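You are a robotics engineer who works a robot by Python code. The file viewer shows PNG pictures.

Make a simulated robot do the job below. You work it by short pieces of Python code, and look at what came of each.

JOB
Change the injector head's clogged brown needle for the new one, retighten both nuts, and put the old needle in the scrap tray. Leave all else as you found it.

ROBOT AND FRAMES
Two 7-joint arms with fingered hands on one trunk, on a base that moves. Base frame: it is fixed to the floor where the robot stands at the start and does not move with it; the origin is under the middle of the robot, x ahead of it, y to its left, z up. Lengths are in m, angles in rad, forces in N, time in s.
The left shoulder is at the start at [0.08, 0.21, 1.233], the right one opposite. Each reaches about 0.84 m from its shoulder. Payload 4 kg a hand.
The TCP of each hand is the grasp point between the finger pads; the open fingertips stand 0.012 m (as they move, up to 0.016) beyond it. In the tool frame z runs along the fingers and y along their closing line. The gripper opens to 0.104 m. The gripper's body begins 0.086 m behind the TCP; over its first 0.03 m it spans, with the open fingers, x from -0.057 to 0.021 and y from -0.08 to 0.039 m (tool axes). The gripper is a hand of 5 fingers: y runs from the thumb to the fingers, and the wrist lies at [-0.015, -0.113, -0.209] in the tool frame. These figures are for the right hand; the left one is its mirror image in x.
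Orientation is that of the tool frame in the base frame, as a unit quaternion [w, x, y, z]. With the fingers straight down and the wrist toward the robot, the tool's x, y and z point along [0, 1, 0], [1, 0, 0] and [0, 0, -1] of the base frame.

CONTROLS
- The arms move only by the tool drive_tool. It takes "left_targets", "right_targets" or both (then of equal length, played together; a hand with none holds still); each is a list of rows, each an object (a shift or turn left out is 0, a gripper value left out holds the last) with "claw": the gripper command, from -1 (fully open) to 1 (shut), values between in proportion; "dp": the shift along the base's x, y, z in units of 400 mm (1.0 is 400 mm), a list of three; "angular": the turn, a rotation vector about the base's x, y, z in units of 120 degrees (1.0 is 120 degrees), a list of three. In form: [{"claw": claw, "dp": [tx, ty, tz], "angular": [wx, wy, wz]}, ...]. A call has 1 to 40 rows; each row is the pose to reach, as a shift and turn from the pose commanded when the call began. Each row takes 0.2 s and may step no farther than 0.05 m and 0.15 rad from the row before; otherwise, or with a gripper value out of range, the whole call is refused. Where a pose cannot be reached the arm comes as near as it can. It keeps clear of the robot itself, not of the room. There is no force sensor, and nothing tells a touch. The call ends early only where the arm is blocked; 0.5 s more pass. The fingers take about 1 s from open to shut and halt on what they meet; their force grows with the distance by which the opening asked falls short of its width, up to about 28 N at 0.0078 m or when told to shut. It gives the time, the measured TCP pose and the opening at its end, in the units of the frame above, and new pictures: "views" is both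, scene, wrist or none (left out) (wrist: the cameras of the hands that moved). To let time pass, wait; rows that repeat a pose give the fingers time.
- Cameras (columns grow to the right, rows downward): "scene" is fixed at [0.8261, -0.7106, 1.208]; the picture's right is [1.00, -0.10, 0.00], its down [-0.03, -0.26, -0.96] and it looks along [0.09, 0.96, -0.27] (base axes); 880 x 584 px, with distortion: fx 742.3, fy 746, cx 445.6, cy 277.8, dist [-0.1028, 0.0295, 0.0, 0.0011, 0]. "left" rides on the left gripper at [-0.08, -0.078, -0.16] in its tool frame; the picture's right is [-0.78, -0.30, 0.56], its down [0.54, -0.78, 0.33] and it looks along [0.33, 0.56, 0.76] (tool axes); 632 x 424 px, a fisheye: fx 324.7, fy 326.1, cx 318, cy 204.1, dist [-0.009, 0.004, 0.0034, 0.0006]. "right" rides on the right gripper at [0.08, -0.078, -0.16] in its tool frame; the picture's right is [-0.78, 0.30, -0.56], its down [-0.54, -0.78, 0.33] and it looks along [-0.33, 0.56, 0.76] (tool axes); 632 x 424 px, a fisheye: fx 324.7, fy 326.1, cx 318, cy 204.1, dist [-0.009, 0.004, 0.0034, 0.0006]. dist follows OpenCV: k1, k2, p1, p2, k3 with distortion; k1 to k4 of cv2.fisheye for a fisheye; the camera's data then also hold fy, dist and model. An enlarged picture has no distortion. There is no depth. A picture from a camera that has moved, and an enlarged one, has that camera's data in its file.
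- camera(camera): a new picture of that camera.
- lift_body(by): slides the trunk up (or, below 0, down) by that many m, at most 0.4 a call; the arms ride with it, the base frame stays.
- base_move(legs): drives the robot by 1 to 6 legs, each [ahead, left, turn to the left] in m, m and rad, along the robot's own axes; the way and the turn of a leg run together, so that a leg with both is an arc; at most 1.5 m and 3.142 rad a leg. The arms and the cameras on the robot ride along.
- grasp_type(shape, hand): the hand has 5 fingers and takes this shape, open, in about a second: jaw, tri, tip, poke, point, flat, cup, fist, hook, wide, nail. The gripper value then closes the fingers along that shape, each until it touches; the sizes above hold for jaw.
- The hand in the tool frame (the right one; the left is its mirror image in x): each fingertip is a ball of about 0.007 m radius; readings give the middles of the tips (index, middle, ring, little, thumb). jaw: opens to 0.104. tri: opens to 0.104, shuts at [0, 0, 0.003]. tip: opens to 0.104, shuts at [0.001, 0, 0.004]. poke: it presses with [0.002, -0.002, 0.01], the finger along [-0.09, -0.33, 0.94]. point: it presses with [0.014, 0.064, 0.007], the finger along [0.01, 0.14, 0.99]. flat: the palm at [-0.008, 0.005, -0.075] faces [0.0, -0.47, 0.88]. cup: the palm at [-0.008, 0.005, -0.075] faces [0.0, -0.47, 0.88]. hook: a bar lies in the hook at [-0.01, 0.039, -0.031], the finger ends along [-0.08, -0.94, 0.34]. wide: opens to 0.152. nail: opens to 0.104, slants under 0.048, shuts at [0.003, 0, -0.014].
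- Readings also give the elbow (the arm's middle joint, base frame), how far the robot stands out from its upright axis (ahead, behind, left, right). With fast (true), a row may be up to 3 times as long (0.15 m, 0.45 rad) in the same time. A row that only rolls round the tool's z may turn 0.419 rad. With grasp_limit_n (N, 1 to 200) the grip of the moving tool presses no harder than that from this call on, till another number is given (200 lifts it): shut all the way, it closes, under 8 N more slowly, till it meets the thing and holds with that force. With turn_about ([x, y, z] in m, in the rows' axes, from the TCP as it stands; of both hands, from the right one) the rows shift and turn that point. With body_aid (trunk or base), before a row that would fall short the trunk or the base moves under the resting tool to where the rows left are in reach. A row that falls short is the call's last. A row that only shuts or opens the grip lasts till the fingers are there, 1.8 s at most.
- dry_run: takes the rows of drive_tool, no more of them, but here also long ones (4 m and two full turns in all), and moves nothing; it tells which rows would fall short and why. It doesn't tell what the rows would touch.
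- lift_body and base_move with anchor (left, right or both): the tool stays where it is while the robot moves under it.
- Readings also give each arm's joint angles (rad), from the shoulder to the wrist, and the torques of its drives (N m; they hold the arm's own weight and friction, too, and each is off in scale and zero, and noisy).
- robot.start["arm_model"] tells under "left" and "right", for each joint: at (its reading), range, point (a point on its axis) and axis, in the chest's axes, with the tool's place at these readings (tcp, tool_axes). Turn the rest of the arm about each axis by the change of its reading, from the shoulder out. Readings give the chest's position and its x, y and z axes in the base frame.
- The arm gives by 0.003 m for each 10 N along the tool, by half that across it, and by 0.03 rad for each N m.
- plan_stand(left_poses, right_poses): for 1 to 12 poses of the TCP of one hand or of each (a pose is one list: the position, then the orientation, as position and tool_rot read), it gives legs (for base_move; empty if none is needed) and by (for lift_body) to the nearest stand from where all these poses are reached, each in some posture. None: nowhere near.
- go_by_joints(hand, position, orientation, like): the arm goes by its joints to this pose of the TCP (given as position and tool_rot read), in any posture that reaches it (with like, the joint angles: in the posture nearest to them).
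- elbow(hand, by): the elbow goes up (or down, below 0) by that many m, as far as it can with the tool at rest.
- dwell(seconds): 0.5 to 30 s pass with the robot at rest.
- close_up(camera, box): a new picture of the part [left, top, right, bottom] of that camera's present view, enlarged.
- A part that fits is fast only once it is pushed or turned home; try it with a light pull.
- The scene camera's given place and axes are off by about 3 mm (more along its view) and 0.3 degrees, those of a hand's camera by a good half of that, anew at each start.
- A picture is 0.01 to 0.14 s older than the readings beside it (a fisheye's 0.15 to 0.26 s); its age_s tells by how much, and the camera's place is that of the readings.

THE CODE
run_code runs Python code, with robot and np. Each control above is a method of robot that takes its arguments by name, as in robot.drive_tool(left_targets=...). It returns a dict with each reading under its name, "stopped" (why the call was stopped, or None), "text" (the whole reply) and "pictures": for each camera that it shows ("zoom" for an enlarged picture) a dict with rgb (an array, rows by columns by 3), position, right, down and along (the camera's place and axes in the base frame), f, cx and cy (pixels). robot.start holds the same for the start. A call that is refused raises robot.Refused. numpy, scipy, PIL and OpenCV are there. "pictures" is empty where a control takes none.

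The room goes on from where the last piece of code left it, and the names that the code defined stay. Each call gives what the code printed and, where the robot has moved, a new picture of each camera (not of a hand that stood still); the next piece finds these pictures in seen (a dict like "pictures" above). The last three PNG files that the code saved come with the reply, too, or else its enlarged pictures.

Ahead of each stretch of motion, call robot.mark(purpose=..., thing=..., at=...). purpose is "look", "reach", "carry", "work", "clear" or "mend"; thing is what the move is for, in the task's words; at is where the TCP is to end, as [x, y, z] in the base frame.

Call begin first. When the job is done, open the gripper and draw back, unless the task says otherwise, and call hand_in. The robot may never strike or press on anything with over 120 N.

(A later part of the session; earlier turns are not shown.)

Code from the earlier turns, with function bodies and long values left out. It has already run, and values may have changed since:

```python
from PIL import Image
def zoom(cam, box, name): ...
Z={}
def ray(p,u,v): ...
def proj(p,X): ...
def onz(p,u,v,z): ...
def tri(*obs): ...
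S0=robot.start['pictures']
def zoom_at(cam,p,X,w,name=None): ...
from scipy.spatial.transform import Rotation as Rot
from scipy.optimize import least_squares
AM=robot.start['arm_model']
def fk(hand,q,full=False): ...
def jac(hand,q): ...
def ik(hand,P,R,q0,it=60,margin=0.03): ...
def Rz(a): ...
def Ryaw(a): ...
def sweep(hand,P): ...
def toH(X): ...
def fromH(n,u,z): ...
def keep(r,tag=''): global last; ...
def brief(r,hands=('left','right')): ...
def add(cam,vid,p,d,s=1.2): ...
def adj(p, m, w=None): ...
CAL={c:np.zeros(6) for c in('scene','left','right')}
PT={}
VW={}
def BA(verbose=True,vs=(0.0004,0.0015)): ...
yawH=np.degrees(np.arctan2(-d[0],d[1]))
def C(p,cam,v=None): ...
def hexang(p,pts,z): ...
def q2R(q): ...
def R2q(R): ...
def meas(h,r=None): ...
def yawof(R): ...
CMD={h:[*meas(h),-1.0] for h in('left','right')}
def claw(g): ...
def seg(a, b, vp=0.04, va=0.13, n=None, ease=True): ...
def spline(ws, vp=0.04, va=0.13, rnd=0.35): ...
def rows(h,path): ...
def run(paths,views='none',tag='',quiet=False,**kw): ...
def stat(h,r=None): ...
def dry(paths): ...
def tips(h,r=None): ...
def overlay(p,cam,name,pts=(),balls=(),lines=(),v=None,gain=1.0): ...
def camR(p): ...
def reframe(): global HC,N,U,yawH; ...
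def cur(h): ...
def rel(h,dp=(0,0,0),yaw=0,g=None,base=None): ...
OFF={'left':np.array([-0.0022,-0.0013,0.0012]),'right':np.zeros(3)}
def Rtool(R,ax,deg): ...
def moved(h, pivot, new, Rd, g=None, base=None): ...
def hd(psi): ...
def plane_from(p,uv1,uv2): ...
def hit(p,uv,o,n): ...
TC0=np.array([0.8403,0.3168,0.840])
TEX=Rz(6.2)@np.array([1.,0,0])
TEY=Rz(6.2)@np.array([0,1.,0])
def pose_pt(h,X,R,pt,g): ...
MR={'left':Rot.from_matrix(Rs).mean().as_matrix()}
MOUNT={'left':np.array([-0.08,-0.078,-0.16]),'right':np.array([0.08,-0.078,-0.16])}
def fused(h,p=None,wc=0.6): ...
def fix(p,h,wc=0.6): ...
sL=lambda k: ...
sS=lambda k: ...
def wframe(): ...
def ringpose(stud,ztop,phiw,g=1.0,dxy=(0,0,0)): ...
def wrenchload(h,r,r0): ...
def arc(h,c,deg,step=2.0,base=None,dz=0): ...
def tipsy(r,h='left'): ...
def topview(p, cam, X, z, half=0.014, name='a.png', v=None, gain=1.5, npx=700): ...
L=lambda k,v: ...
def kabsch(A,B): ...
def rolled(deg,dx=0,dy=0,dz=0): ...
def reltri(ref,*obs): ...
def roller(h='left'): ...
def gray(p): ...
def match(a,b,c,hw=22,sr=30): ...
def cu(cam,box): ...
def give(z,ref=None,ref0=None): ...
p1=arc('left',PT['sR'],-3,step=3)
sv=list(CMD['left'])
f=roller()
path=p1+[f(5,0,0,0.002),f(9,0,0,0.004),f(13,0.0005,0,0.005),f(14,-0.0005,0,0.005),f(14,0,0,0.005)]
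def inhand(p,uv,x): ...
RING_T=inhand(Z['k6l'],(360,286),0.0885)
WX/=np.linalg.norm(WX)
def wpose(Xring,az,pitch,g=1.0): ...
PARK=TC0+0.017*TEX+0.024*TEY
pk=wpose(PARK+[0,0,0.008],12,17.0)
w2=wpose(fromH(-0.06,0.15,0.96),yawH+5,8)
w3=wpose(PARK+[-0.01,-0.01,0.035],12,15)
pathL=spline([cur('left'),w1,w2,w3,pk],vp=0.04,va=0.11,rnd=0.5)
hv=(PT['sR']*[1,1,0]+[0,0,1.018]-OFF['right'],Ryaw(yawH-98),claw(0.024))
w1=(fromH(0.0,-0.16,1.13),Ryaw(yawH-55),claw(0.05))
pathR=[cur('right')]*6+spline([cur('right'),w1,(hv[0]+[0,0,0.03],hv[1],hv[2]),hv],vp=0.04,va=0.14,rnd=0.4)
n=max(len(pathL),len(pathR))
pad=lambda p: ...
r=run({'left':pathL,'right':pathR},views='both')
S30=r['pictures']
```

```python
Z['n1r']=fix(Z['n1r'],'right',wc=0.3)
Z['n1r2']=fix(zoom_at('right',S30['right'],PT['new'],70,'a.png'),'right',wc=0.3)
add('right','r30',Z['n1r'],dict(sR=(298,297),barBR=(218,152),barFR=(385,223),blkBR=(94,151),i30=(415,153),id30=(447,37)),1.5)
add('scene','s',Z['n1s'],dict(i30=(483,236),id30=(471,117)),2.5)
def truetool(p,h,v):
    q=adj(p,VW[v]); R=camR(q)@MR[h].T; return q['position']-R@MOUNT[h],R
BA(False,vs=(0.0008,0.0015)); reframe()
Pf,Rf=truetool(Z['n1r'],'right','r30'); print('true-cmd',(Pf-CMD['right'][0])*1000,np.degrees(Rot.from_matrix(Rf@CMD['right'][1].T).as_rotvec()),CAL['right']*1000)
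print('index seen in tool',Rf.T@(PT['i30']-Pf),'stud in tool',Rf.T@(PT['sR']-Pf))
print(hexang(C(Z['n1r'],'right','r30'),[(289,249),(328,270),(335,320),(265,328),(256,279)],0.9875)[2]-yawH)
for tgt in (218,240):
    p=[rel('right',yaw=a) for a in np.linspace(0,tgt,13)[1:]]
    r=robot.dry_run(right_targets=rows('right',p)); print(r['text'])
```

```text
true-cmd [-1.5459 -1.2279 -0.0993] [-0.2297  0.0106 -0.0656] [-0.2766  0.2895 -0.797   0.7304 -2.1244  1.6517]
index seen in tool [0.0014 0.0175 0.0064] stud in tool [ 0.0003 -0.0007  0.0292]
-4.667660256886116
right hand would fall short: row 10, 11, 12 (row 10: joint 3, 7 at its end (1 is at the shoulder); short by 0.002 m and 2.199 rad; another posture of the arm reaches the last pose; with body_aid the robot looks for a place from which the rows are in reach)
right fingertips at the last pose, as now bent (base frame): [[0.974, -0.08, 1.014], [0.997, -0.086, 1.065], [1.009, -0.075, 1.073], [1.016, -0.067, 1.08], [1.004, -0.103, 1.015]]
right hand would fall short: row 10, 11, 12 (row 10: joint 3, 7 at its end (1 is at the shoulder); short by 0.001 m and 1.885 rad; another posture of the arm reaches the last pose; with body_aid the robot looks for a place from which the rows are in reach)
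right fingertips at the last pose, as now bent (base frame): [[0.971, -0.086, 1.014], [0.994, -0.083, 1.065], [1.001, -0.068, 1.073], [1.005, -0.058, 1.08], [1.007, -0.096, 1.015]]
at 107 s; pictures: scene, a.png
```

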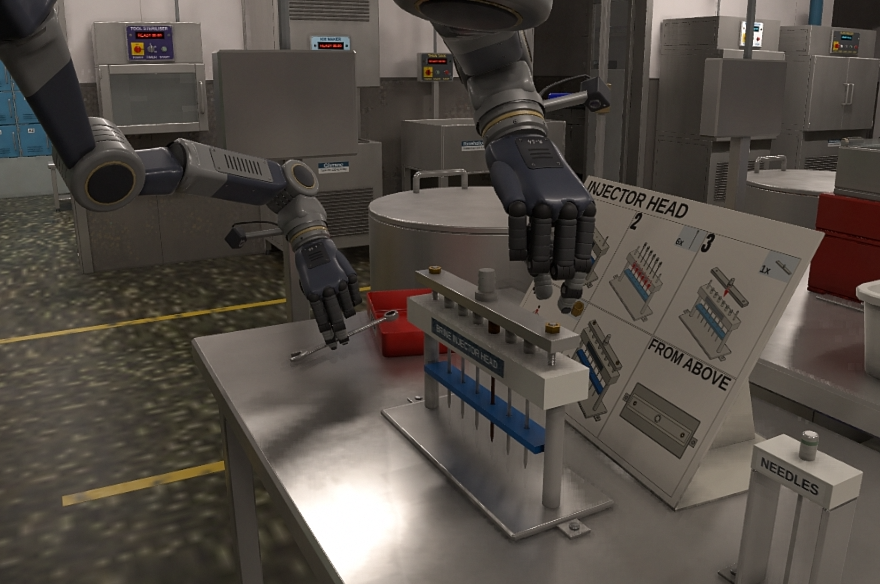

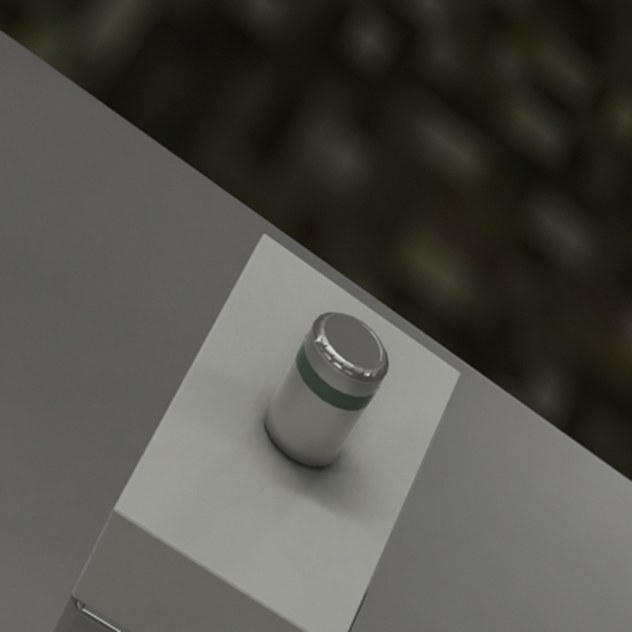

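```python
def hexang2(p,pts,c,z):
    P=np.array([onz(p,u,v,z) for u,v in pts]); a=np.arctan2(*(P-c)[:,[1,0]].T)
    return (np.degrees(np.angle(np.exp(6j*a).mean()))/6-yawH)%60,np.linalg.norm((P-c)[:,:2],axis=1)
print(hexang2(C(Z['n1r'],'right','r30'),[(289,249),(328,270),(335,320),(265,328),(256,279)],PT['sR'],0.9875))
def chest(r=None):
    r=r or last; return np.array(r['chest position']),np.array(r['chest axes']).T
CH=(np.array([0.4528,-0.1846,1.341]),Rot.from_euler('z',21.5,degrees=True).as_matrix())
def tochest(P,R): return CH[1].T@(P-CH[0]),CH[1].T@R
def elbowpos(h,q): return fk(h,q,True)[2][3]
def analytic(h,P,R,sw):
    # joint sets for tool pose (chest axes) and elbow swivel sw (0 = down, + = outward)
    m=AM[h]; pts=np.array(m['point']); S=pts[1]; Wt=np.array(m['tool_axes'])@(pts[5]-np.array(m['tcp']))
    W=P+R@Wt; d=W-S; L=np.linalg.norm(d)
    if L>0.598: return None
    a=d/L; dn=np.array([0,0,-1.]); dn=dn-a*(dn@a); dn/=np.linalg.norm(dn); out=np.cross(a,dn)*(1 if h=='left' else -1)
    if out[1]*(1 if h=='left' else -1)<0 and abs(a[0])>0.3: out=-out
    E=S+a*L/2+np.sqrt(0.3006**2-L*L/4)*(np.cos(np.radians(sw))*dn+np.sin(np.radians(sw))*out)
    return E
def iksw(h,P,R,E,q0):
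    def res(q):
        p,r,pts,_=fk(h,q,True); return np.r_[p-P,0.3*Rot.from_matrix(r@R.T).as_rotvec(),0.2*(pts[3]-E)]
    s=least_squares(res,q0,max_nfev=30); return s.x,s.cost
def fmap(h,X,yaws,sws,q00):
    rg=np.array(AM[h]['range'])
    for sw in sws:
        row={}
        for sgn in (1,-1):
            q=np.array(q00)
            for y in [y for y in sorted(yaws,key=abs) if y*sgn>=0]:
                P,R=tochest(X,Ryaw(yawH+y)); E=analytic(h,P,R,sw)
                if E is None: row[y]='  reach '; continue
                q,c=iksw(h,P,R,E,q); mg=np.minimum(q-rg[:,0],rg[:,1]-q); j=mg.argmin()
                row[y]='%d:%+5.2f '%(j+1,mg[j]) if c<1e-5 else '   ??   '
        print('%4d'%sw,' '.join(row[y] for y in yaws))
yaws=list(range(-150,151,30)); print('    ',' '.join('%7d '%y for y in yaws))
fmap('right',PT['sR']*[1,1,0]+[0,0,0.996],yaws,[-30,-15,0,15,30,45,60,75,90,110],[0,0.4,0,1.7,0,-1.4,0])
```

```text
(np.float64(55.466218258300444), array([0.0073, 0.007 , 0.0071, 0.0071, 0.0071]))
        -150     -120      -90      -60      -30        0       30       60       90      120      150 
 -30 6:-0.07  6:-0.01  6:+0.19  6:+0.45  6:+0.67  6:+0.72  6:+0.54  6:+0.30  6:+0.09  6:-0.02  6:-0.04 
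 -15 6:-0.09  6:-0.07  6:+0.08  6:+0.32  6:+0.55  6:+0.65  6:+0.55  6:+0.33  6:+0.13  6:-0.01  6:-0.05 
   0 6:-0.10  6:-0.12  6:-0.01  6:+0.21  6:+0.45  6:+0.61  6:+0.59  6:+0.41  6:+0.20  6:+0.04  6:-0.03 
  15 6:-0.10  6:-0.15  6:-0.07  6:+0.12  6:+0.38  6:+0.60  6:+0.65  6:+0.51  6:+0.30  6:+0.10  6:-0.01 
  30 6:-0.09  6:-0.15  6:-0.09  6:+0.08  6:+0.34  6:+0.62  6:+0.74  6:+0.64  6:+0.41  6:+0.18  6:+0.03 
  45 6:-0.07  6:-0.12  6:-0.08  6:+0.08  6:+0.35  6:+0.66  6:+0.85  6:+0.78  6:+0.54  6:+0.27  6:+0.07 
  60 6:-0.04  6:-0.08  6:-0.03  6:+0.11  6:+0.38  6:+0.73  6:+0.98  6:+0.94  6:+0.67  6:+0.36  6:+0.12 
  75 7:-0.03  6:-0.01  6:+0.04  6:+0.19  6:+0.46  6:+0.82  3:+0.91  3:+0.98  6:+0.81  6:+0.45  6:+0.16 
  90 7:-0.04  6:+0.06  6:+0.14  6:+0.30  6:+0.56  3:+0.72  3:+0.74  3:+0.79  5:+0.80  6:+0.54  6:+0.21 
 110 7:-0.04  6:+0.17  6:+0.30  6:+0.48  3:+0.51  3:+0.49  3:+0.50  3:+0.53  5:+0.43  5:+0.40  6:+0.26
at 107 s; pictures: none, as the robot has not moved
```

```python
def dr(h,path,**kw):
    r=robot.dry_run(**{h+'_targets':rows(h,path)},**kw); return r['text'].split('\n')[0]
for tgt,n in ((218,40),(180,26),(160,23),(218,10),(218,1),(180,1),(120,1)):
    p=[rel('right',yaw=a) for a in np.linspace(0,tgt,n+1)[1:]]
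    print(tgt,n,dr('right',p))
r=robot.dry_run(right_targets=rows('right',[rel('right',yaw=a) for a in np.linspace(0,150,13)[1:]])); print(r.keys(), r['text'])
```

```text
218 40 right hand would fall short: row 34, 35, 36, 37, 38, 39, 40 (row 34: joint 3, 7 at its end (1 is at the shoulder); short by 0.001 m and 2.129 rad; another posture of the arm reaches the last pose; with body_aid the robot looks for a place from which the rows are in reach)
180 26 every row is in reach
160 23 every row is in reach
218 10 right hand would fall short: row 9, 10 (row 9: joint 3, 7 at its end (1 is at the shoulder); short by 0.002 m and 1.92 rad; another posture of the arm reaches the last pose; with body_aid the robot looks for a place from which the rows are in reach)
218 1 right hand would fall short: row 1 (row 1: joint 3, 7 at its end (1 is at the shoulder); short by 0.002 m and 1.571 rad; another posture of the arm reaches the last pose; with body_aid the robot looks for a place from which the rows are in reach)
180 1 every row is in reach
120 1 every row is in reach
dict_keys(['stopped', 'text', 'every row is in reach', 'right fingertips at the last pose, as now bent (base frame)', 'pictures']) every row is in reach
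right fingertips at the last pose, as now bent (base frame): [[0.993, -0.073, 1.014], [0.995, -0.097, 1.065], [1.01, -0.104, 1.073], [1.02, -0.108, 1.08], [0.983, -0.11, 1.015]]
at 107 s; pictures: scene
```

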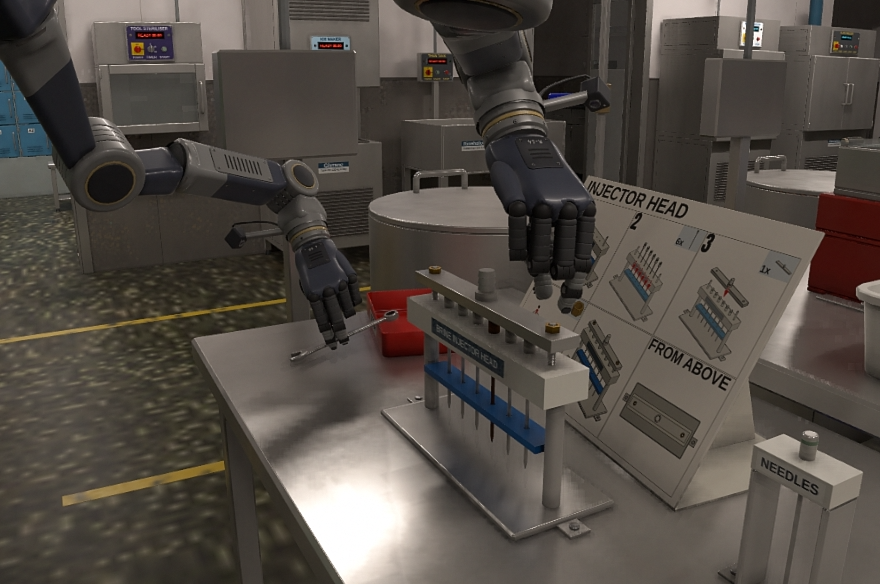

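```python
def rows(h,path):
    P0,R0_,_=CMD[h]; out=[]; prev=np.zeros(3)
    for P,R,g in path:
        rv=Rot.from_matrix(R@R0_.T).as_rotvec(); a=np.linalg.norm(rv)
        if a>1e-9:
            c=[rv*(1+2*np.pi*k/a) for k in(-1,0,1)]; rv=min(c,key=lambda v:np.linalg.norm(v-prev))
        prev=rv
        out.append(dict(claw=float(np.clip(g,-1,1)),dp=[float(x) for x in (P-P0)/0.4],angular=[float(x) for x in rv/np.radians(120)]))
    return out
for tgt,n in ((218,13),(240,14),(260,14),(-25,3),(-40,3)):
    p=[rel('right',yaw=a) for a in np.linspace(0,tgt,n+1)[1:]]
    print(tgt,n,dr('right',p))
p=[rel('right',yaw=a) for a in list(np.linspace(0,220,12)[1:])+list(np.linspace(220,-20,13)[1:])+list(np.linspace(-20,220,13)[1:])]
print(dr('right',p))
```

```text
218 13 every row is in reach
240 14 every row is in reach
260 14 every row is in reach
-25 3 every row is in reach
-40 3 every row is in reach
every row is in reach
at 107 s; pictures: scene
```

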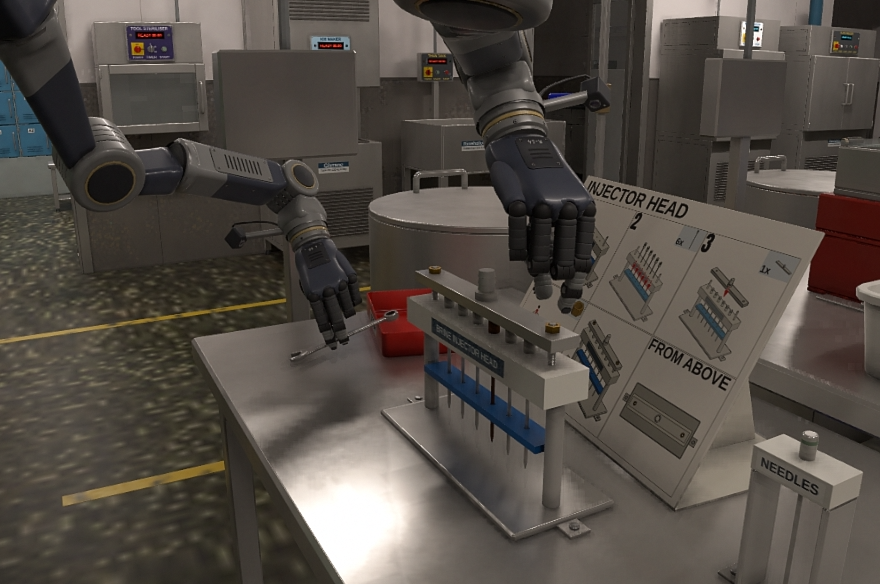

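```python
OFF['right']=np.array([-0.0015,-0.0012,0.0])
def nutpose(h,stud,z,yaw,g): return (np.array([stud[0],stud[1],z])-OFF[h],Ryaw(yawH+yaw),g)
robot.mark(purpose='reach',thing='right nut (left hand sets the wrench down)',at=[float(PT['sR'][0]),float(PT['sR'][1]),0.995])
a=rel('left',[0,0,-0.0072]); PARKPOSE=a
o=(a[0],a[1],claw(0.026)); upL=(a[0]-0.035*a[1][:,2],a[1],claw(0.026))
pathL=seg(cur('left'),a,n=3)+[a,o,o,o]+seg(o,upL,n=3)
b=nutpose('right',PT['sR'],0.9953,-94.5,claw(0.022))
pathR=seg(cur('right'),b,n=5)
r=run({'left':pathL,'right':pathR},views='both')
print(r['right_fingertips'],r['right_joint torques'])
S31=r['pictures']
Z['p2s']=cu('scene',[280,290,420,385]); overlay(Z['p2s'],'scene','a.png',gain=1.5)
Z['n2r']=fix(zoom('right',[255,215,355,315],'b.png'),'right')
Z['n2s']=zoom_at('scene',S31['scene'],PT['sR']+[0,0,0.003],75,'c.png')
```

```text
t109.2 left H [-0.0518  0.3519  0.8589] yawH -101.4 err mm [-3.  -2.4 -0.6] deg [-0.21  0.38 -0.07] gap 0.0266
t109.2 right H [-0.0008 -0.1147  0.9956] yawH -94.5 err mm [-2.4 -1.1  0.3] deg [-0.24  0.08  0.  ] gap 0.0214
[[0.0007, 0.0182, 0.0047], [-0.0091, -0.0041, -0.0476], [-0.0244, -0.0071, -0.0551], [-0.0364, -0.0079, -0.0629], [0.0001, -0.0189, 0.0019]] [1.16, 16.65, 4.49, -0.71, -0.21, -0.89, -0.16]
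at 109 s; pictures: scene, right, left, a.png, b.png, c.png
```

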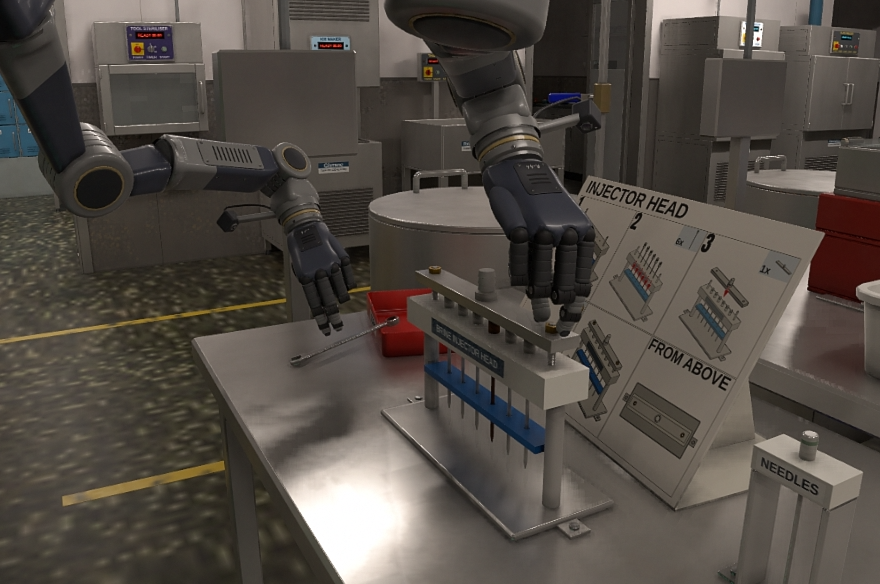

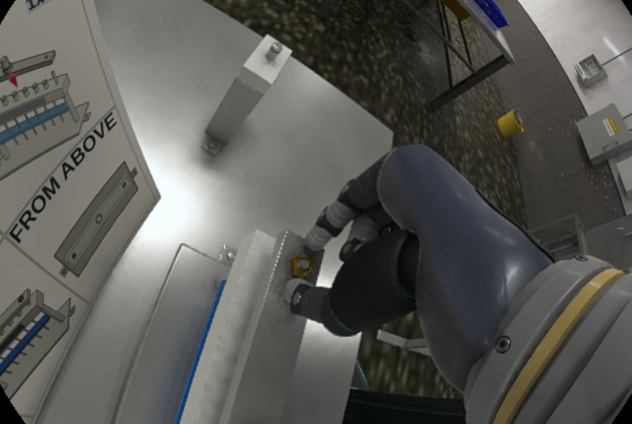

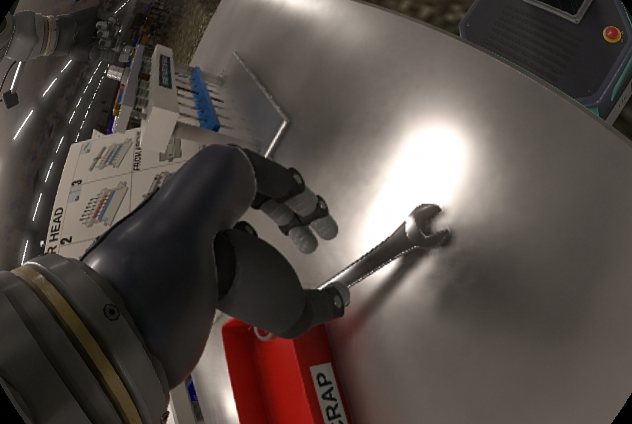

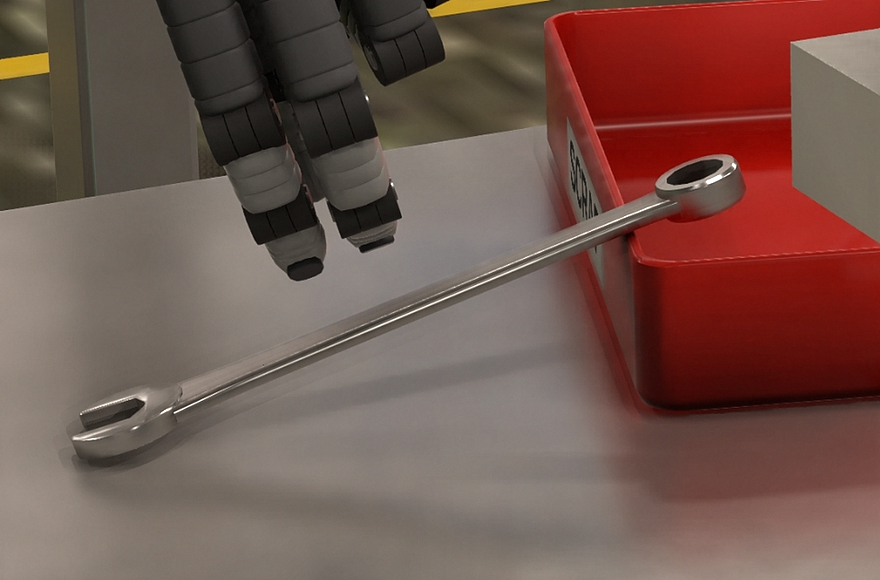

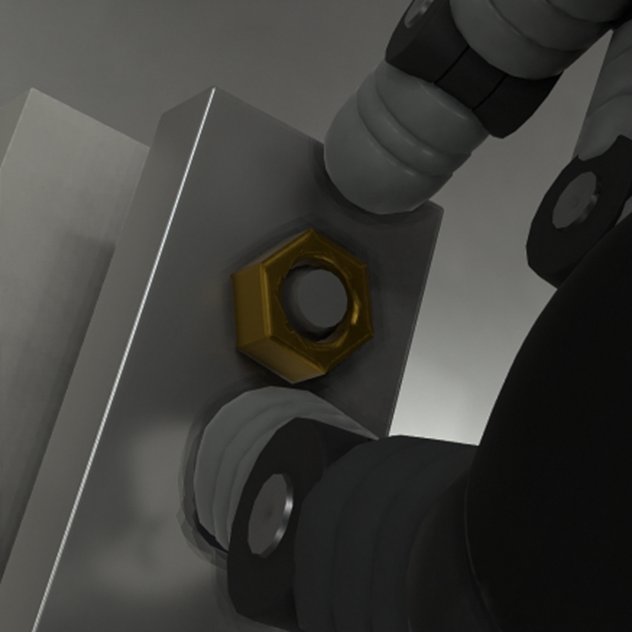

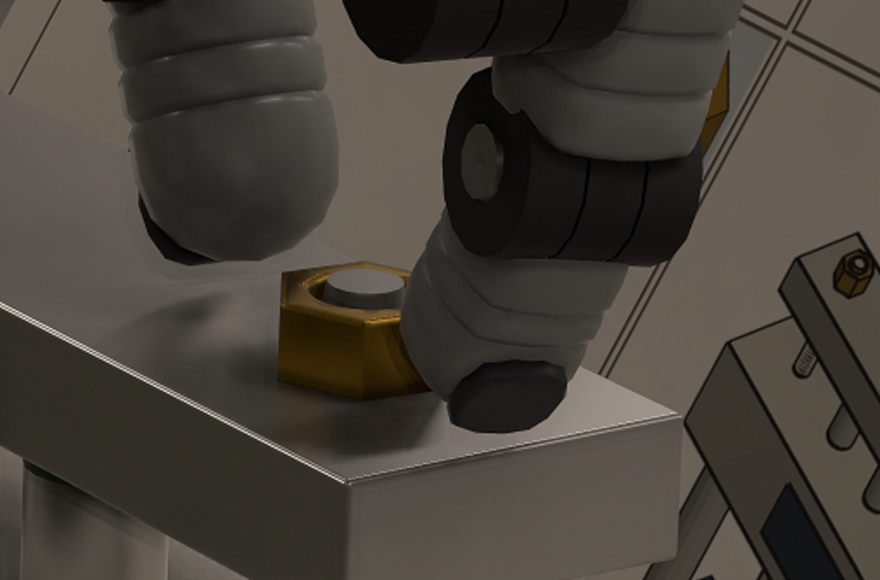

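```python
ps=sS('n2s'); Pf,Rf=Z['n2r']['tool']
print('stud px',proj(ps,PT['sR']))
def zat(p,xy,v):
    zs=np.arange(0.96,1.04,0.0001); uv=proj(p,np.c_[np.tile(xy[:2],(len(zs),1)),zs]); i=np.abs(uv[:,1]-v).argmin(); return zs[i],uv[i,0]
print('index nail',zat(ps,Pf+Rf@np.array([0.001,0.0215,0]),432),'thumb nail',zat(ps,Pf+Rf@np.array([0.0,-0.022,0]),265),'thumb ball',zat(ps,Pf+Rf@np.array([0.0,-0.018,0]),160))
print('bar',PT['barFR'],PT['barBR'],'nut top',zat(ps,PT['sR']-0.007*np.array([0.2,1,0]),322))
o,d=ray(C(Z['n2r'],'right'),318,299); X=o+d*(PT['sR'][2]-o[2])/d[2]; print('stud in tool',Rf.T@(X-Pf))
```

```text
stud px [364.0303 281.5025]
index nail (np.float64(0.9824999999999975), np.float64(516.877819884038)) thumb nail (np.float64(0.9824999999999975), np.float64(208.78531267102176)) thumb ball (np.float64(0.9925999999999964), np.float64(238.64239733293084))
bar [ 0.9817 -0.115   0.9803] [ 1.0107 -0.1031  0.9803] nut top (np.float64(0.986999999999997), np.float64(367.66474855675733))
stud in tool [0.0013 0.     0.0075]
at 109 s; pictures: none, as the robot has not moved
```

```python
robot.mark(purpose='work',thing='right nut',at=[float(PT['sR'][0]),float(PT['sR'][1]),0.994])
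a=rel('right',[0,0,-0.0016]); c=(a[0],a[1],1.0)
r=run({'right':[a,a,c]},grasp_limit_n=8); print(tipsy(r,'right'))
Z['n3r']=fix(cu('right',[255,215,355,315]),'right')
def roll(h,deg,n=None,step=17,dz=0,g=None,ease=True,base=None):
    P,R,c=base or CMD[h]; c=c if g is None else g
    n=n or max(1,int(np.ceil(abs(deg)/step)))
    w=np.ones(n)
    if ease and n>3: w=np.r_[0.5,np.ones(n-1),0.5]
    s=np.cumsum(w)/w.sum()
    return [(P+[0,0,dz*t],Rz(deg*t)@R,c) for t in s]
r=run({'right':roll('right',45,n=4)},views='both'); print(tipsy(r,'right'),r['right_joint torques'],r['right_elbow'])
Z['n4r']=fix(cu('right',[255,215,355,315]),'right')
Image.fromarray(np.hstack([Z['n3r']['rgb'],Z['n4r']['rgb']])).point(lambda v:min(255,int(v*1.8))).save('b.png')
Z['n4s']=zoom_at('scene',S31['scene'],PT['sR']+[0,0,0.003],75,'c.png')
```

```text
t111.4 right H [-0.001  -0.1143  0.9955] yawH -94.5 err mm [-2.8 -0.8  1.8] deg [-0.24  0.08  0.  ] gap 0.0126
[[1.7, 12.5, 3.3], [-8.6, -3.9, -53.5], [0.0, -10.8, 1.6]]
t112.8 right H [ 0.0003 -0.1158  0.9975] yawH -49.6 err mm [-1.  -1.7  3.8] deg [-0.14 -0.22 -0.13] gap 0.0121
[[2.4, 8.2, 2.2], [-9.5, -3.3, -58.5], [0.6, -5.8, 1.5]] [1.75, 14.03, 4.32, -0.63, -0.11, -0.54, -0.23] [0.8993, -0.3358, 1.2997]
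at 113 s; pictures: scene, right, b.png, c.png
```

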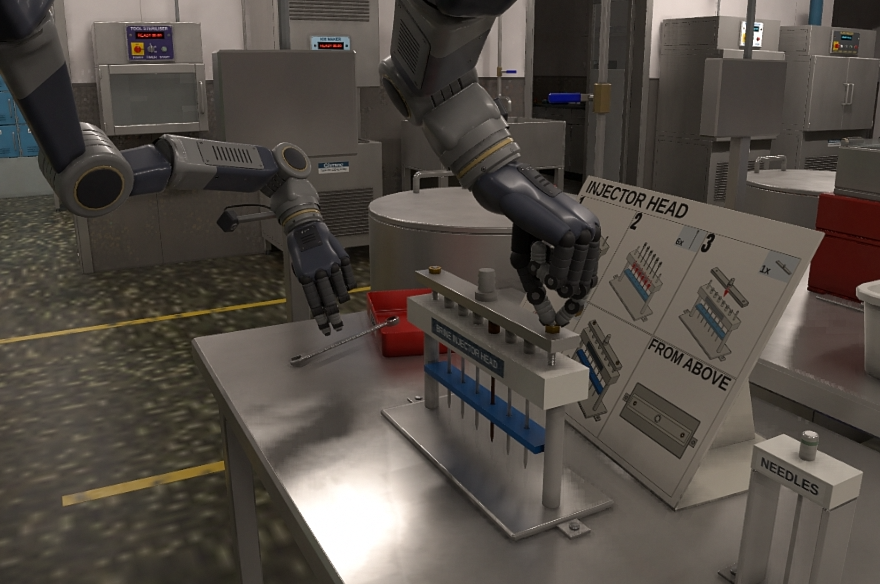

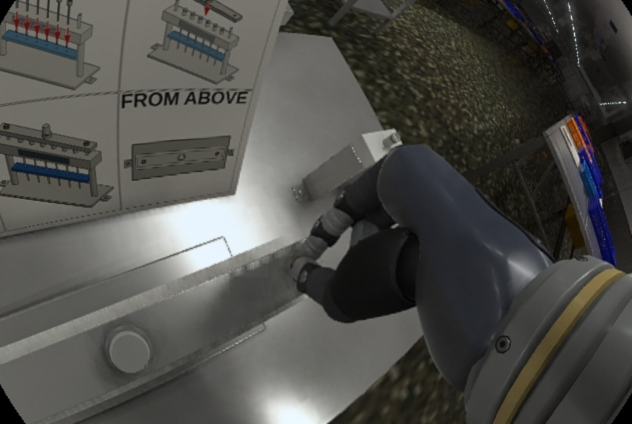

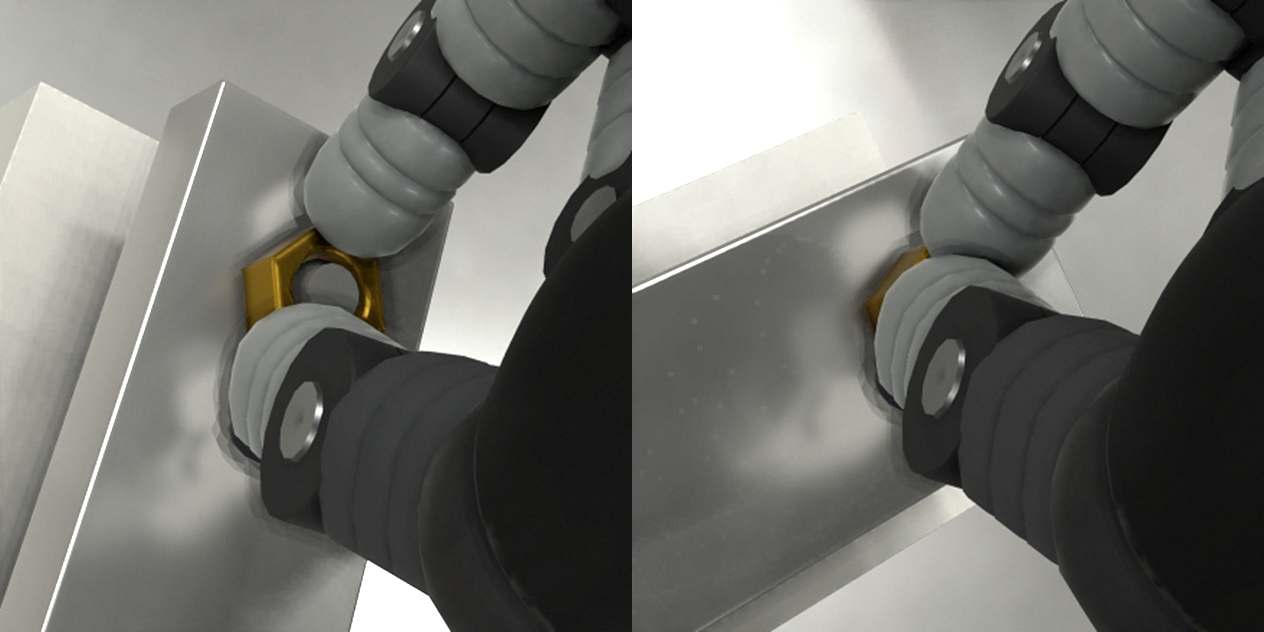

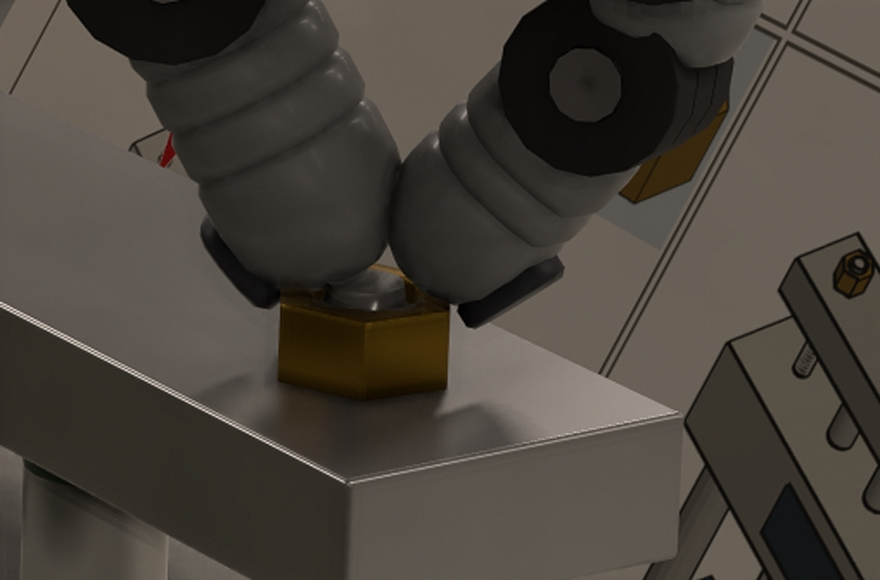

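```python
robot.mark(purpose='mend',thing='right nut',at=[float(PT['sR'][0]),float(PT['sR'][1]),0.978])
a=rel('right',[0,0,0.004],g=claw(0.022)); b=rel('right',[0,0,0.018],yaw=-15,g=claw(0.03))
r=run({'right':[a]+seg(a,b,n=3)})
Z['nR2']=zoom_at('scene',S0['scene'],[0.9818,-0.0928,0.975],75)
Z['nL2s']=zoom_at('scene',S0['scene'],[0.8951,0.1207,0.975],75)
A=np.hstack([Z['nR']['rgb'][20:260,330:590],Z['nR2']['rgb'][20:260,330:590]]); B=np.hstack([Z['nL']['rgb'][60:300,300:560],Z['nL2s']['rgb'][60:300,300:560]])
Image.fromarray(np.vstack([A,B])).resize((1040,960),Image.BICUBIC).point(lambda v:min(255,int(v*1.6))).save('a.png')
```

```text
t114.1 right H [ 0.     -0.1146  1.012 ] yawH -64.2 err mm [-1.7 -0.7  0.3] deg [-0.35  0.22  0.25] gap 0.0309
at 114 s; pictures: scene, right, a.png
```

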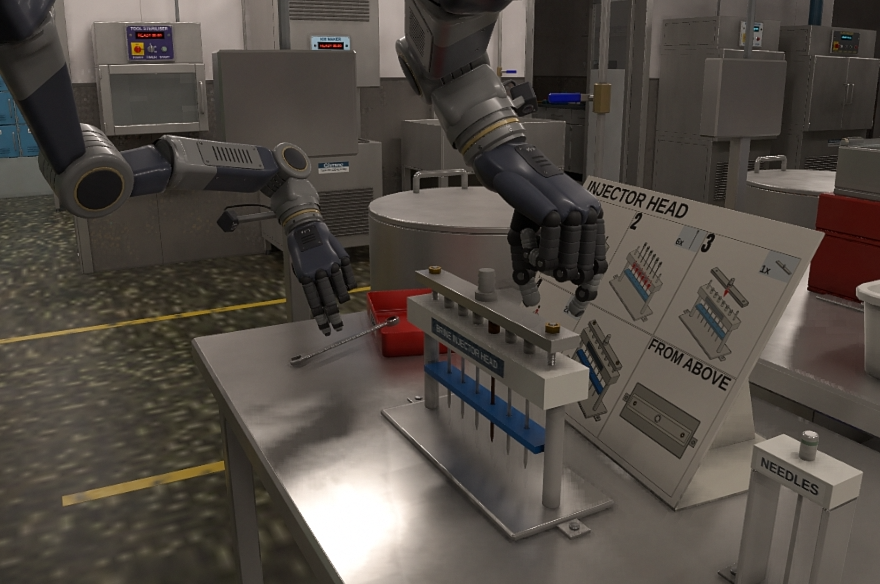

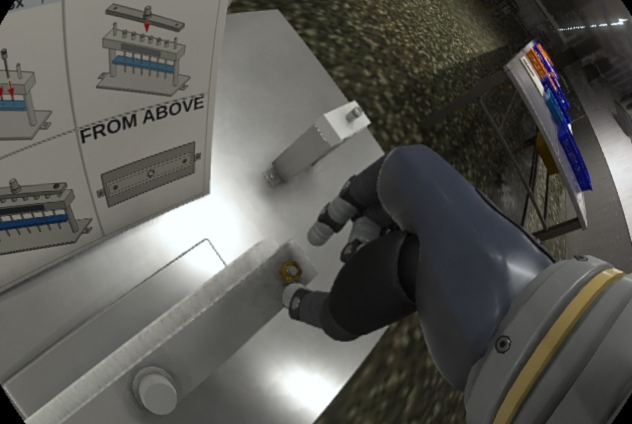

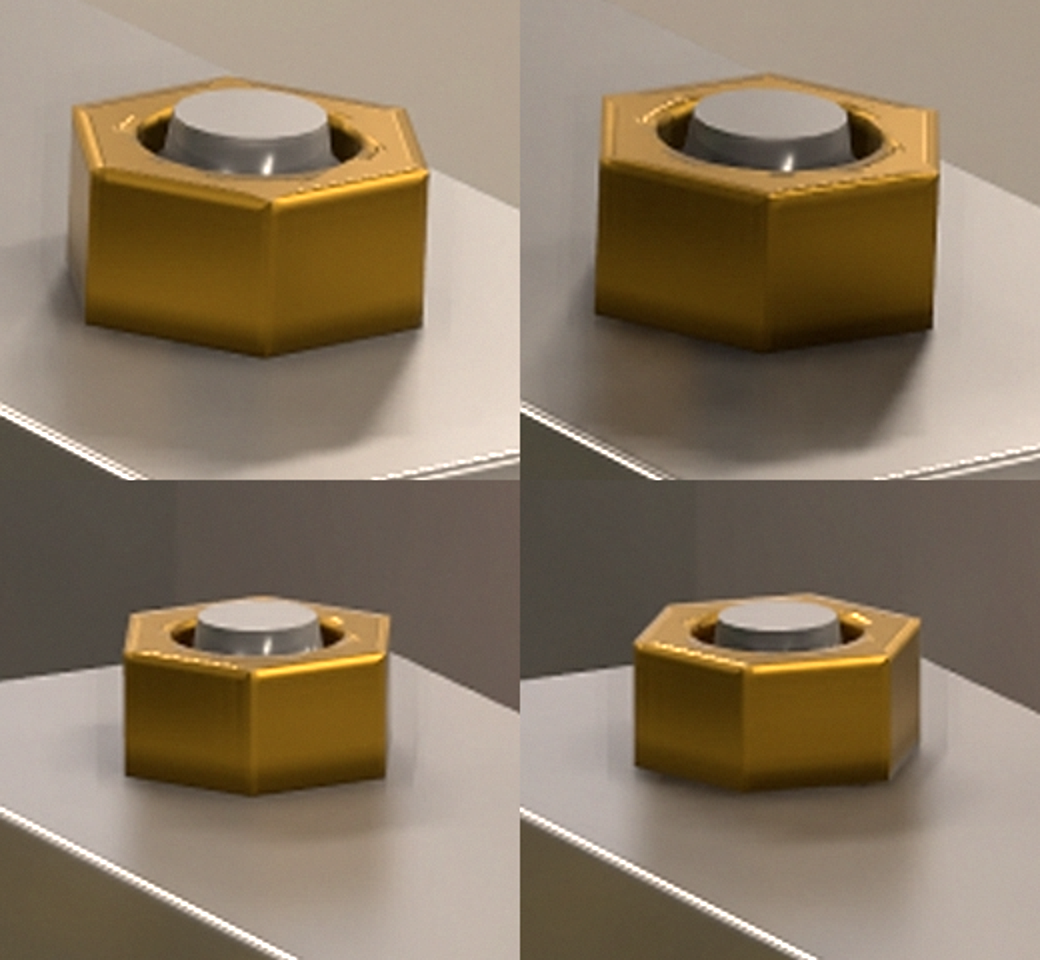

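```python
r=keep(robot.grasp_type(shape='nail',hand='right')); CMD['right'][2]=-1.0
NAILC={'right':np.array([0.003,-0.0012,0]),'left':np.array([-0.003,-0.0012,0])}
def nailpose(h,stud,z,yaw,g):
    R=Ryaw(yawH+yaw); return (np.array([stud[0],stud[1],z])-R@NAILC[h]-OFF[h],R,g)
OFF['right']=np.array([-0.0018,-0.0009,0.0002])
a=nailpose('right',PT['sR'],0.998,-94.5,claw(0.023)); b=nailpose('right',PT['sR'],0.9785,-94.5,claw(0.023))
path=seg(cur('right'),a,n=6)+seg(a,b,n=3)
r=run({'right':path},views='both',grasp_limit_n=5); print(tipsy(r,'right'))
Z['n5r']=fix(zoom('right',[255,205,355,305],'b.png'),'right')
Z['n5s']=zoom_at('scene',S31['scene'],PT['sR']+[0,0,0.0],85); overlay(Z['n5s'],'scene','c.png',gain=1.6)
```

```text
t117.3 right H [-0.0022 -0.1145  0.9792] yawH -94.6 err mm [-1.6  0.8  0.9] deg [-0.17  0.32 -0.11] gap 0.0238
[[2.9, 17.3, -14.9], [-7.4, -4.5, -49.1], [2.9, -20.9, -14.5]]
at 117 s; pictures: scene, right, b.png, c.png
```

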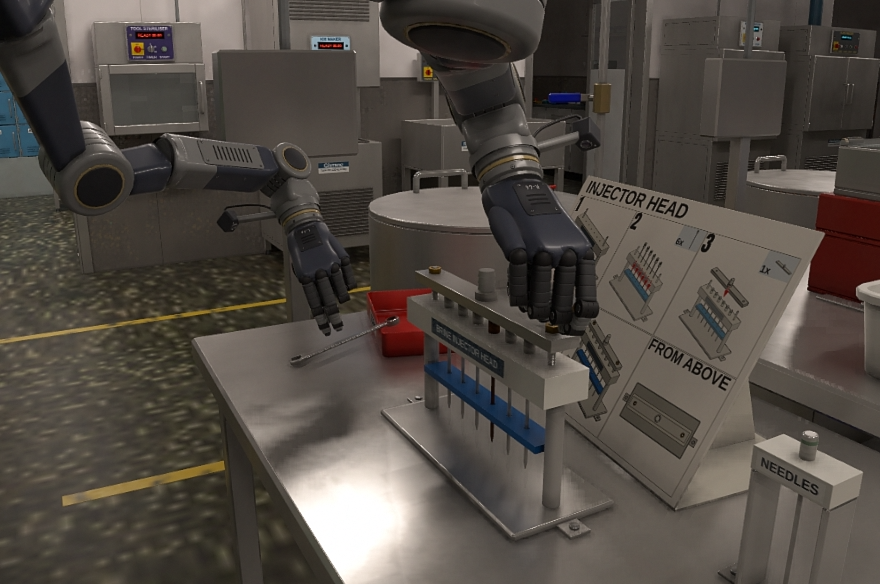

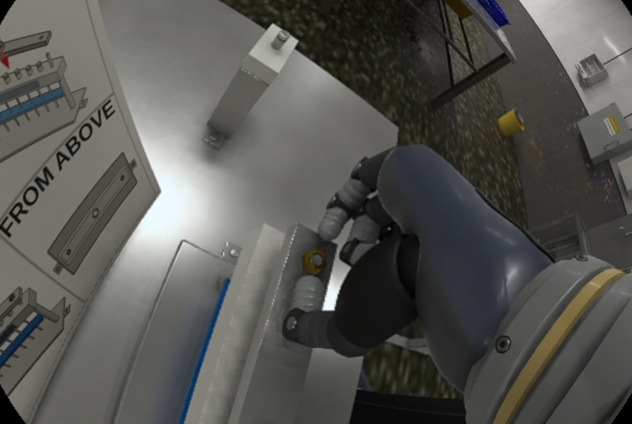

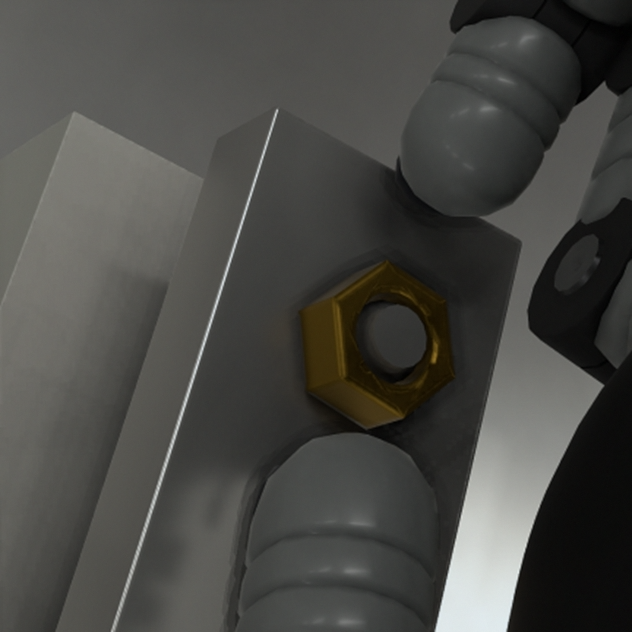

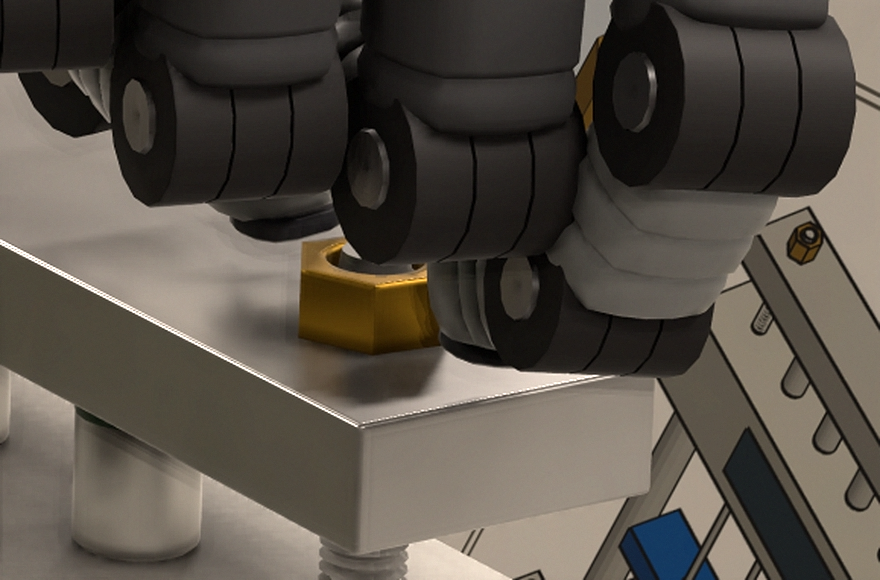

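```python
ps=sS('n5s'); Pf,Rf=Z['n5r']['tool']
print('thumb nail',zat(ps,Pf+Rf@np.array([0.003,-0.0145,0]),241),'index nail',zat(ps,Pf+Rf@np.array([0.003,0.016,0]),364))
pr=C(Z['n5r'],'right')
def intool(p,cam,uv,zt):
    Pf,Rf=p['tool']; o,d=ray(C(p,cam),*uv); o=Rf.T@(o-Pf); d=Rf.T@d; return o+d*(zt-o[2])/d[2]
print('stud',intool(Z['n5r'],'right',(396,336),Pf[2]-PT['sR'][2]),'index ball',intool(Z['n5r'],'right',(473,148),-0.0145),'thumb ball',intool(Z['n5r'],'right',(345,522),-0.0147))
print((Pf-CMD['right'][0])*1000)
```

```text
thumb nail (np.float64(0.9844999999999973), np.float64(297.03429677191946)) index nail (np.float64(0.9827999999999975), np.float64(480.7784595062334))
stud [ 0.0025 -0.0014 -0.0093] index ball [ 0.0038  0.0175 -0.0145] thumb ball [ 0.0041 -0.0217 -0.0147]
[-1.5707 -0.7452  0.2945]
at 117 s; pictures: none, as the robot has not moved
```

```python
NAILC['right']=np.array([0.0035,-0.0012,0])
robot.mark(purpose='work',thing='right nut',at=[float(PT['sR'][0]),float(PT['sR'][1]),0.977])
zN=0.9765
a=nailpose('right',PT['sR'],zN,-94.5,claw(0.023)); c=(a[0],a[1],1.0)
r=run({'right':[a,a,c]},grasp_limit_n=5); print(tipsy(r,'right'))
Z['n6r']=fix(cu('right',[255,205,355,305]),'right')
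path=[nailpose('right',PT['sR'],zN,-94.5+y,1.0) for y in (6,14,22,30,38,45)]
r=run({'right':path},views='both'); print(tipsy(r,'right'),r['right_joint torques'],r['right_elbow'])
Z['n7r']=fix(cu('right',[255,205,355,305]),'right')
Image.fromarray(np.hstack([Z['n6r']['rgb'],Z['n7r']['rgb']])).point(lambda v:min(255,int(v*1.8))).save('b.png')
Z['n7s']=zoom_at('scene',S31['scene'],PT['sR']+[0,0,0.0],85); overlay(Z['n7s'],'scene','c.png',gain=1.6)
```

```text
t119.3 right H [-0.0035 -0.1165  0.9781] yawH -94.6 err mm [-1.5 -1.3  1.8] deg [-0.17  0.32 -0.11] gap 0.0092
[[4.2, 10.7, -14.0], [-7.7, -3.8, -50.1], [3.7, -13.0, -16.1]]
t120.8 right H [-0.0023 -0.1173  0.9774] yawH -49.5 err mm [-2.6 -0.2  1.1] deg [-0.28  0.23  0.03] gap 0.0093
[[4.2, 10.7, -14.0], [-8.5, -2.0, -56.5], [3.9, -13.0, -14.9]] [0.74, 14.29, 4.61, -0.21, -0.05, -0.47, -0.23] [0.8999, -0.3389, 1.2952]
at 121 s; pictures: scene, right, b.png, c.png
```

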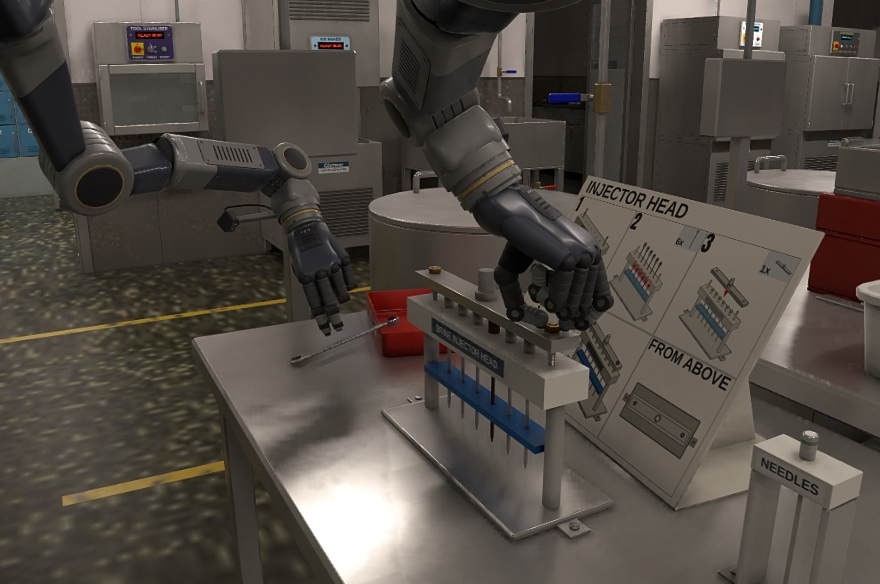

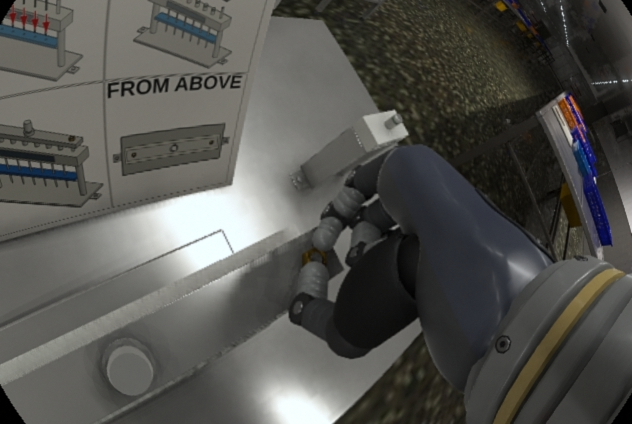

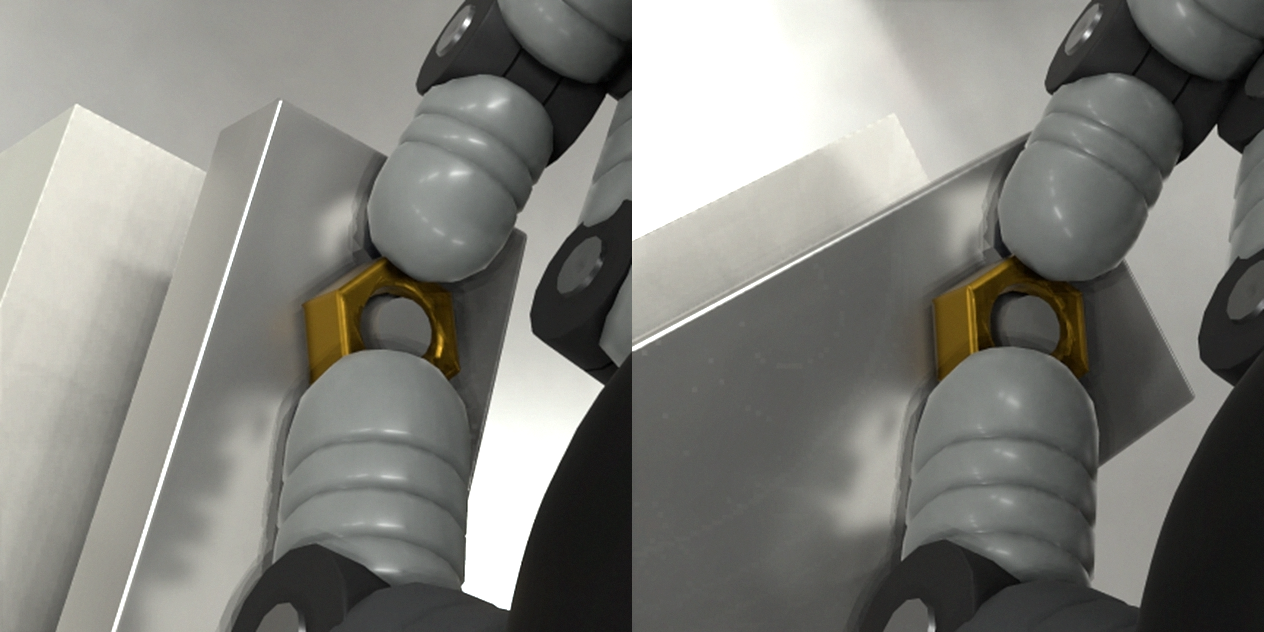

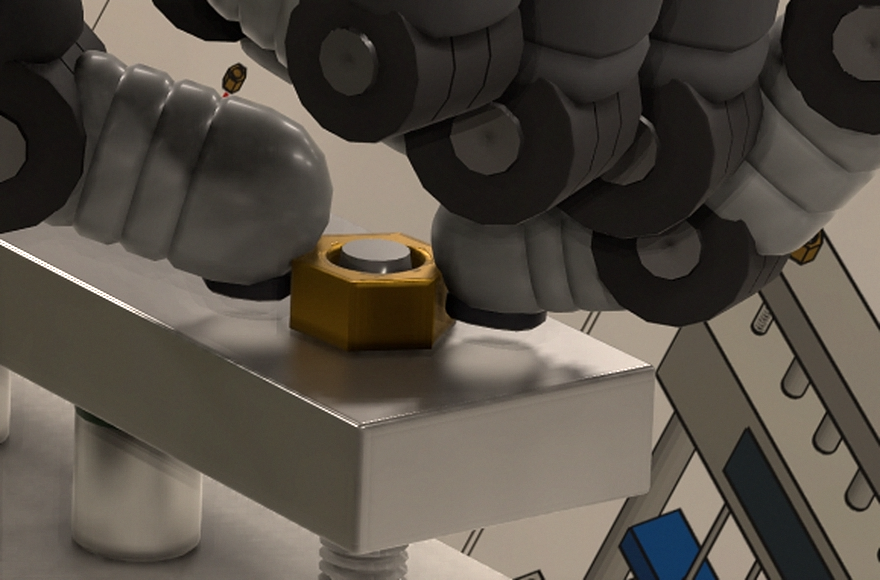

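```python
PITCH=0.00125
def stroke(h,stud,y0,y1,z0,z1,g,step=19,ease=True):
    n=max(1,int(np.ceil(abs(y1-y0)/step)))
    w=np.r_[0.45,np.ones(n-1),0.55] if (ease and n>2) else np.ones(n)
    s=np.cumsum(w)/w.sum()
    return [nailpose(h,stud,z0+(z1-z0)*t,y0+(y1-y0)*t,g) for t in s]
path=stroke('right',PT['sR'],-49.5,130.5,zN,zN+0.0005,1.0,step=17)
print(dr('right',path))
try:
    r=run({'right':path},views='both')
except robot.Refused as e:
    print('refused',e)
print(tipsy(last,'right'),last['right_joint angles'],last['right_elbow'])
Z['n8r']=fix(cu('right',[255,205,355,305]),'right')
Image.fromarray(np.hstack([Z['n7r']['rgb'],Z['n8r']['rgb']])).point(lambda v:min(255,int(v*1.8))).save('b.png')
Z['n8s']=zoom_at('scene',S31['scene'],PT['sR']+[0,0,0.0],85); overlay(Z['n8s'],'scene','c.png',gain=1.6)
```

```text
every row is in reach
t125.1 right H [ 0.0011 -0.1103  0.9784] yawH 130.6 err mm [-3.1  0.3  1.6] deg [0.67 0.01 0.13] gap 0.0095
[[3.9, 10.8, -15.4], [-8.5, -2.0, -56.5], [3.9, -13.0, -14.9]] [0.239, 1.185, -1.23, 0.59, 1.681, -1.689, -1.993] [0.8796, -0.3351, 1.2255]
at 125 s; pictures: scene, right, b.png, c.png
```

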